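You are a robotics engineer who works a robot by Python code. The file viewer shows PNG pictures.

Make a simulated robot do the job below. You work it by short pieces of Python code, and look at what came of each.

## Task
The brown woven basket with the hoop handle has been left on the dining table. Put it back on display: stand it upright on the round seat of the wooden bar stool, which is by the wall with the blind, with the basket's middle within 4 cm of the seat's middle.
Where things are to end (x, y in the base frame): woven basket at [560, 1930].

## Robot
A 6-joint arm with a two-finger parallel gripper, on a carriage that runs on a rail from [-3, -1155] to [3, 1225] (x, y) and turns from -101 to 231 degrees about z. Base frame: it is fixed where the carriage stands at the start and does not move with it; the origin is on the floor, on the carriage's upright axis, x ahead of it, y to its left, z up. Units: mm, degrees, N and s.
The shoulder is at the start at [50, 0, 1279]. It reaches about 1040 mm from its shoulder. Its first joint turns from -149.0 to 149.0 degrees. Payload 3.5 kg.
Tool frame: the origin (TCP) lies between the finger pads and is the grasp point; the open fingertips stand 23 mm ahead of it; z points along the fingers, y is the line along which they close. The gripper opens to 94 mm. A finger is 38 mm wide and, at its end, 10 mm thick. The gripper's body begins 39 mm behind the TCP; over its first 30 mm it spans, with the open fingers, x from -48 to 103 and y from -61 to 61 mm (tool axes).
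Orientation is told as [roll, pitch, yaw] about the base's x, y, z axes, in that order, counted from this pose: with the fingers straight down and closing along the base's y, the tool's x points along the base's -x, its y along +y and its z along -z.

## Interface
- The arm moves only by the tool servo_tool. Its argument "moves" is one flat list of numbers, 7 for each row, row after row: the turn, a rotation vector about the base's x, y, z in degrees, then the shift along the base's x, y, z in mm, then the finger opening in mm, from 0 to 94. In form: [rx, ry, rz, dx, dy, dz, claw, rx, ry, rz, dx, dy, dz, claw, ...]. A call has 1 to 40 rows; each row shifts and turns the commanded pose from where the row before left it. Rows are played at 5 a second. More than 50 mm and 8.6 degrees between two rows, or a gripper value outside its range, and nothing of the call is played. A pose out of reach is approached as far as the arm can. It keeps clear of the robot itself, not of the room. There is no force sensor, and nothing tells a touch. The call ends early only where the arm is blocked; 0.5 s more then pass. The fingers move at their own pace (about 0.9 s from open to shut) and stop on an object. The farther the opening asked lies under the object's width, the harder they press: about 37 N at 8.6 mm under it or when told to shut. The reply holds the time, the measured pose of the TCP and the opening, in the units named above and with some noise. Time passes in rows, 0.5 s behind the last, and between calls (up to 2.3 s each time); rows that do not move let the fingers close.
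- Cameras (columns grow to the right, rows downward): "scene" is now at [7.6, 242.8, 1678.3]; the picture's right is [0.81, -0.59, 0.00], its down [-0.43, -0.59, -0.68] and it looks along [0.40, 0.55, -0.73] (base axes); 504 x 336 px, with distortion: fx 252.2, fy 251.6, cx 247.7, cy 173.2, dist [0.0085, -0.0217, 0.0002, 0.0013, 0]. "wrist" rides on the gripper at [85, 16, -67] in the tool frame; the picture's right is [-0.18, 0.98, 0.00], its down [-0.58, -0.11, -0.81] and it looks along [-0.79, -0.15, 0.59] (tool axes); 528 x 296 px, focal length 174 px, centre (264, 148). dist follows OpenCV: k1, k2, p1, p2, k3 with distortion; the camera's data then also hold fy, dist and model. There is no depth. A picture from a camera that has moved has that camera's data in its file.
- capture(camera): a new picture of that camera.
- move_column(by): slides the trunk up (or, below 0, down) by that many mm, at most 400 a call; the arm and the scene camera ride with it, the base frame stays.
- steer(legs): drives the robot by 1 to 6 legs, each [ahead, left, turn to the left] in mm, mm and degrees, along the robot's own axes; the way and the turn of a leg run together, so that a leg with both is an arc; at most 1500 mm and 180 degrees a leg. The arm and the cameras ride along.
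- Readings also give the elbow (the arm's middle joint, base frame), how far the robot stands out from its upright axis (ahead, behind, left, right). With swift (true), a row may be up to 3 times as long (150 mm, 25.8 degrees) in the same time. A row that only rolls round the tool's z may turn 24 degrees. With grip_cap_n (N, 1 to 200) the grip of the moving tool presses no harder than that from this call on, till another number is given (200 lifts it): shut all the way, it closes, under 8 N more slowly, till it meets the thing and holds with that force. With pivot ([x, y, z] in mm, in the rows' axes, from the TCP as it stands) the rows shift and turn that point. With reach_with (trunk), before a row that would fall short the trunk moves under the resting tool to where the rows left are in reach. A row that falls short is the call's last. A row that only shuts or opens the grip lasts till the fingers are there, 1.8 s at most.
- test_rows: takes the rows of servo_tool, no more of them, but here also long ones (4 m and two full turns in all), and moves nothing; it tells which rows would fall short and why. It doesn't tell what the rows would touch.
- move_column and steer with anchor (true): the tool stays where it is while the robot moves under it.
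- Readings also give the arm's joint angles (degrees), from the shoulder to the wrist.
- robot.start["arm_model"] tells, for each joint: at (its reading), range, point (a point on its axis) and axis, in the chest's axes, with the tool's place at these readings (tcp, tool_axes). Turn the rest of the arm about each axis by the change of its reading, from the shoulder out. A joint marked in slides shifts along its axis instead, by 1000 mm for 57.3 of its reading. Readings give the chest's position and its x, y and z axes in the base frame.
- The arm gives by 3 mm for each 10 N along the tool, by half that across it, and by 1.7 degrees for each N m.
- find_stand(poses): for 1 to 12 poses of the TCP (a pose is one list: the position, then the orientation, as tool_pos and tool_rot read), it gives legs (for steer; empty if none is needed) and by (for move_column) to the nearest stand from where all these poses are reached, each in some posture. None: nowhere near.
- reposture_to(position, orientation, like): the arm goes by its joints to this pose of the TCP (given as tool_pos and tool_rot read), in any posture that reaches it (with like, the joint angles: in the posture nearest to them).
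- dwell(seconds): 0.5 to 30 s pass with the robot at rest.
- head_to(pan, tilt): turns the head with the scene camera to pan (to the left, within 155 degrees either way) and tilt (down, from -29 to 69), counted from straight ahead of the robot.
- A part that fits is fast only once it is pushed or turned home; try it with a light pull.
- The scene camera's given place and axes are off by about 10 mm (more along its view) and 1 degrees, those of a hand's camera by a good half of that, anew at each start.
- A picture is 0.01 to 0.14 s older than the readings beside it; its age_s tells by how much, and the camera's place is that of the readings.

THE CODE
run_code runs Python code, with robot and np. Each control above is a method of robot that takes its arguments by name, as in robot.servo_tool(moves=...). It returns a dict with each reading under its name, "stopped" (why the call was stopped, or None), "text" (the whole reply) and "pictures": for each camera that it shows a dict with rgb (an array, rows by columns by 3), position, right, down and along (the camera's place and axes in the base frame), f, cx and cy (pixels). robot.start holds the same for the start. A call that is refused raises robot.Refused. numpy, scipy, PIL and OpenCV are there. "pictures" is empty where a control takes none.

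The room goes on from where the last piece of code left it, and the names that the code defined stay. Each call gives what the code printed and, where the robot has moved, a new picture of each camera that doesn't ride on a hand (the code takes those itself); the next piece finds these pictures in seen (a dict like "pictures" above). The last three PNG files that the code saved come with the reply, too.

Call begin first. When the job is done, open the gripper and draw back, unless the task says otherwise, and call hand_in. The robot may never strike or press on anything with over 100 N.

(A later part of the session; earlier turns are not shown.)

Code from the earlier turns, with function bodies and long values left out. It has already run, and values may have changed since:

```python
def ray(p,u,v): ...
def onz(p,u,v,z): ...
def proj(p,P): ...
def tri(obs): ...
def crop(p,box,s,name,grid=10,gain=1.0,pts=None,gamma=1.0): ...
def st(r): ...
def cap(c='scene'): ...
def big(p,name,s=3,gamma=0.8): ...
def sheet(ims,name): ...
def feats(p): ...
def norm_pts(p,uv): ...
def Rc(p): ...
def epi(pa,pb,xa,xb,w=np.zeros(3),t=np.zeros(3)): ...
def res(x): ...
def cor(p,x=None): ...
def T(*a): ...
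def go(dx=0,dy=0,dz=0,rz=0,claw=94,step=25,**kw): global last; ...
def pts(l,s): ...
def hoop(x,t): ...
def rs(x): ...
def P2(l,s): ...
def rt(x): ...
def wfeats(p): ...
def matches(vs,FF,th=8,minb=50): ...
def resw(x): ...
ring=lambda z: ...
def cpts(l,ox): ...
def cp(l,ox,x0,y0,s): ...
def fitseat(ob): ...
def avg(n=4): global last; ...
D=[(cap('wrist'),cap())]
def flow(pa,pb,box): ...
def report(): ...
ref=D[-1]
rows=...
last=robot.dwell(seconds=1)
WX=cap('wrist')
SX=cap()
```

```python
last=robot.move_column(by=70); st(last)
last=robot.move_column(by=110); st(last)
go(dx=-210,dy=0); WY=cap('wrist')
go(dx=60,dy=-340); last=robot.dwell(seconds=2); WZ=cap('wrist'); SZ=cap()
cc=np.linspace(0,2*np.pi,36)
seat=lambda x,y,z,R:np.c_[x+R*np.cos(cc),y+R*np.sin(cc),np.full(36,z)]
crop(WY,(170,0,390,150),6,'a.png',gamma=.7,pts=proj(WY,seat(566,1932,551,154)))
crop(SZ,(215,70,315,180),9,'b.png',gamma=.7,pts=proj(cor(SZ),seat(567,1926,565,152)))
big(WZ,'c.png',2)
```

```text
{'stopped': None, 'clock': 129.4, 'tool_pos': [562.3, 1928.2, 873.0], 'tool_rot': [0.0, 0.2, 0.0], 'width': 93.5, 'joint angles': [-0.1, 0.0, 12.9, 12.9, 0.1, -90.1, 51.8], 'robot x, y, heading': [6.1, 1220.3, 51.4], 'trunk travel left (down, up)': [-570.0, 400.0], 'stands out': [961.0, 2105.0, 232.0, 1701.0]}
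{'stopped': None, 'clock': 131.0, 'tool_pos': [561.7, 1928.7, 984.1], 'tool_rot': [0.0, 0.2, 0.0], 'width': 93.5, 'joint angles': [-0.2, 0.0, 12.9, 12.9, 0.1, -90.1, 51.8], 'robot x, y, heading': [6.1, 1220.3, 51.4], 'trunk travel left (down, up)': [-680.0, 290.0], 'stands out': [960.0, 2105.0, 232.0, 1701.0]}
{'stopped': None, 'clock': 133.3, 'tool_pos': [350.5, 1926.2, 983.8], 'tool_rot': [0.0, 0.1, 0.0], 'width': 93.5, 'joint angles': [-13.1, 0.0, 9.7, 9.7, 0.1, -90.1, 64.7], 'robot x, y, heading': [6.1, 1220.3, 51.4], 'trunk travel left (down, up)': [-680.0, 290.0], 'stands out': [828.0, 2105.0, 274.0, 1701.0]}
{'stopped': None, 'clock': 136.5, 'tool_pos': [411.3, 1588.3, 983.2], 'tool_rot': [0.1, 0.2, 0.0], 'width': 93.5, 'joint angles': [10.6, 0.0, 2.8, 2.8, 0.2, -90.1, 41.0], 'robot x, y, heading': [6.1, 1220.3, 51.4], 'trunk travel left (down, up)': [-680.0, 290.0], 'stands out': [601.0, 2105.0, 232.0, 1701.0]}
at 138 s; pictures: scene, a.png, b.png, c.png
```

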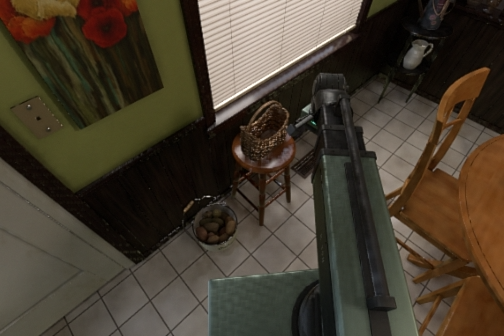

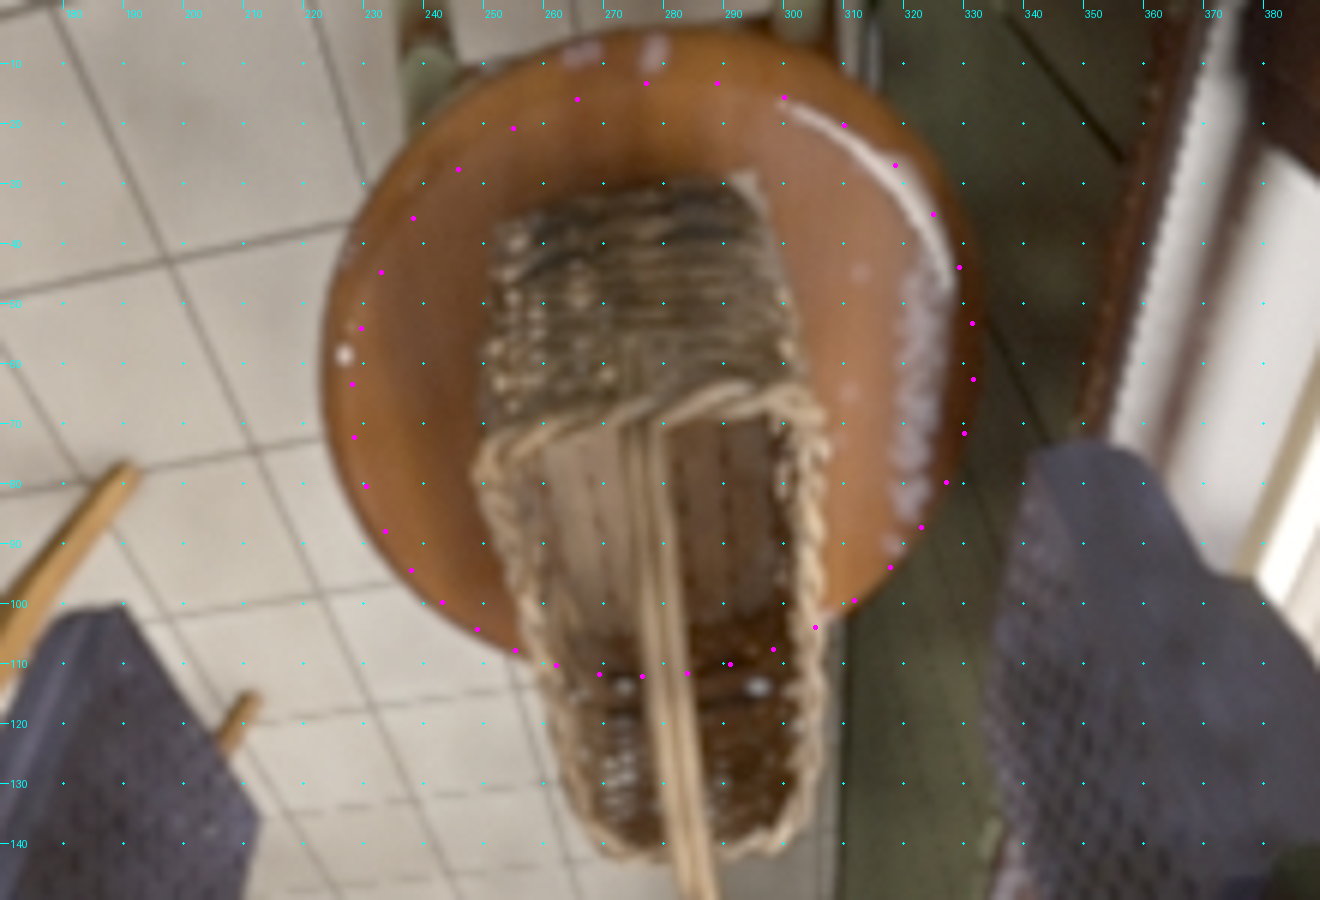

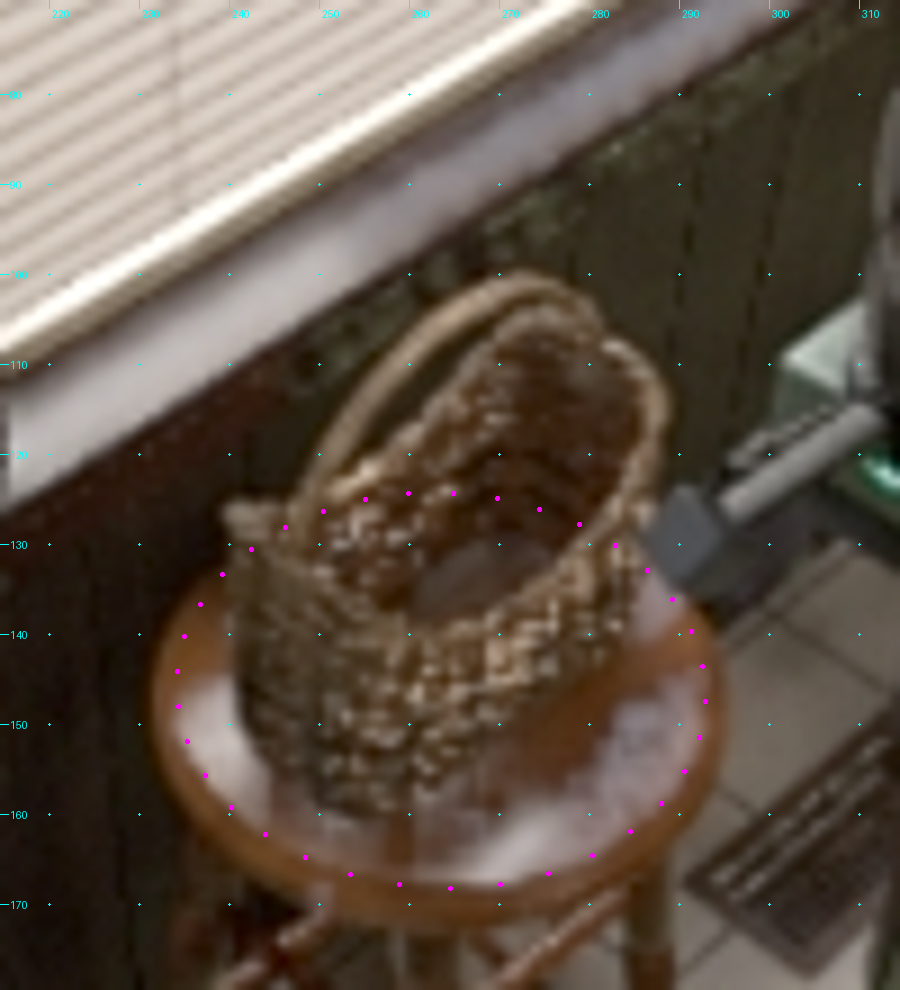

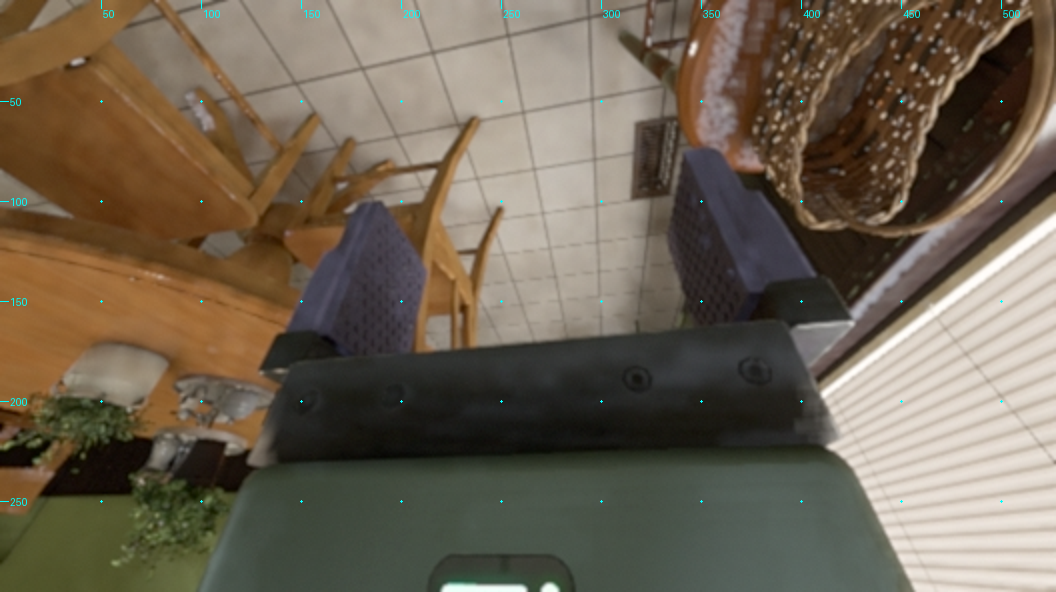

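```python
a=onz(WY,252,37,553);b=onz(WY,295,28.5,553);f=onz(WY,281,104.5,556)
near=(a+b)/2; mid=(near+f)/2
print('near corners',a,b,'far edge',f,'middle',mid,'offset from seat',mid[:2]-[566,1932],'from target',mid[:2]-[560,1930])
last=robot.move_column(by=250); st(last)
last=robot.head_to(pan=-100,tilt=45); E1=cap()
last=robot.head_to(pan=-5,tilt=55); E2=cap()
big(E1,'a.png',2); big(E2,'b.png',2)
```

```text
near corners [ 449.5 1875.4  553. ] [ 450.9 1985.1  553. ] far edge [ 679.3 1924.8  556. ] middle [ 564.7 1927.5  554.5] offset from seat [-1.3 -4.5] from target [ 4.7 -2.5]
{'stopped': None, 'clock': 141.8, 'tool_pos': [410.6, 1589.1, 1232.6], 'tool_rot': [0.0, 0.2, 0.0], 'width': 93.5, 'joint angles': [10.5, 0.0, 2.8, 2.8, 0.1, -90.1, 41.1], 'robot x, y, heading': [6.1, 1220.3, 51.4], 'trunk travel left (down, up)': [-930.0, 40.0], 'stands out': [601.0, 2105.0, 232.0, 1701.0]}
at 146 s; pictures: scene, a.png, b.png
```

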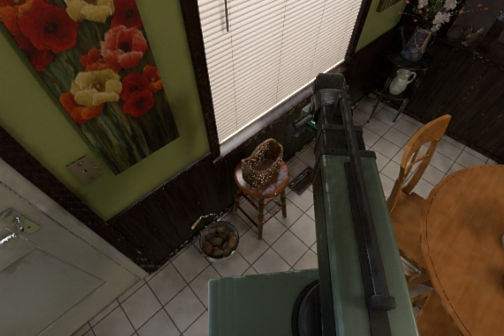

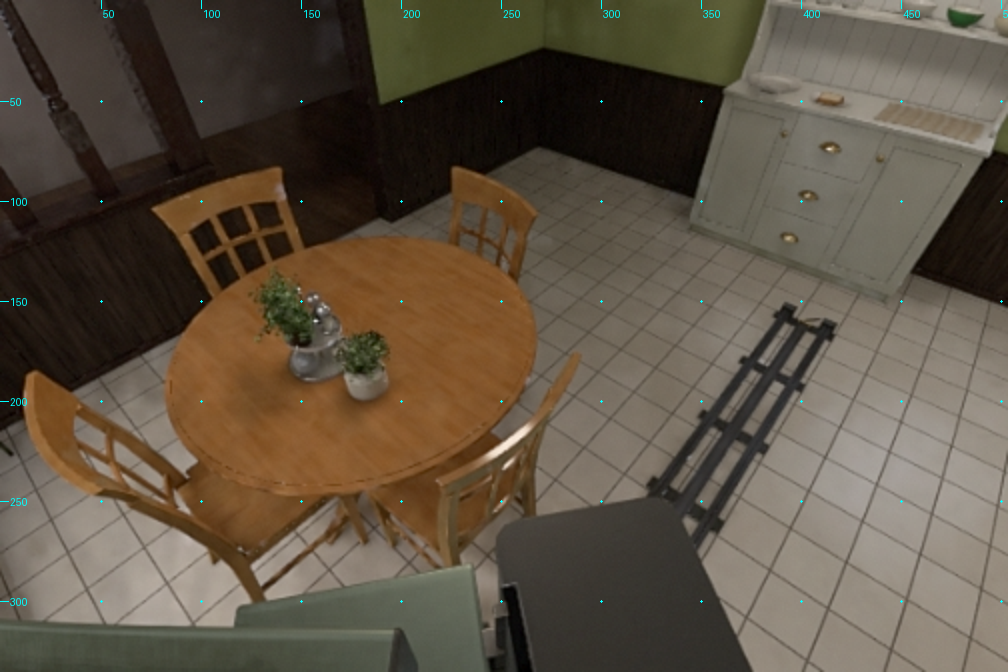

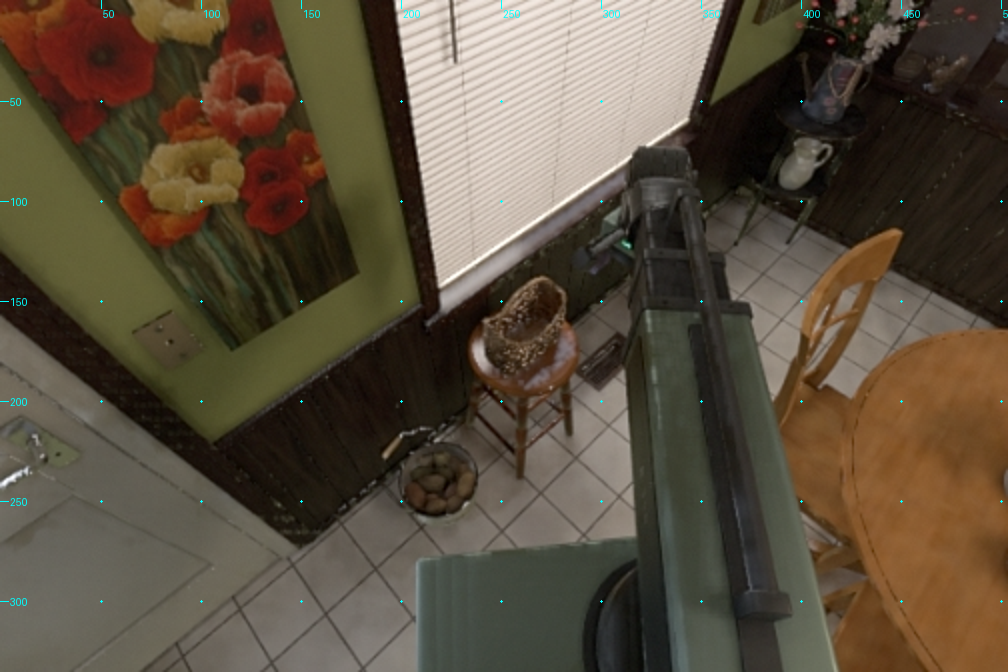

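Request:
hand_in()

```text
Handed in.
```

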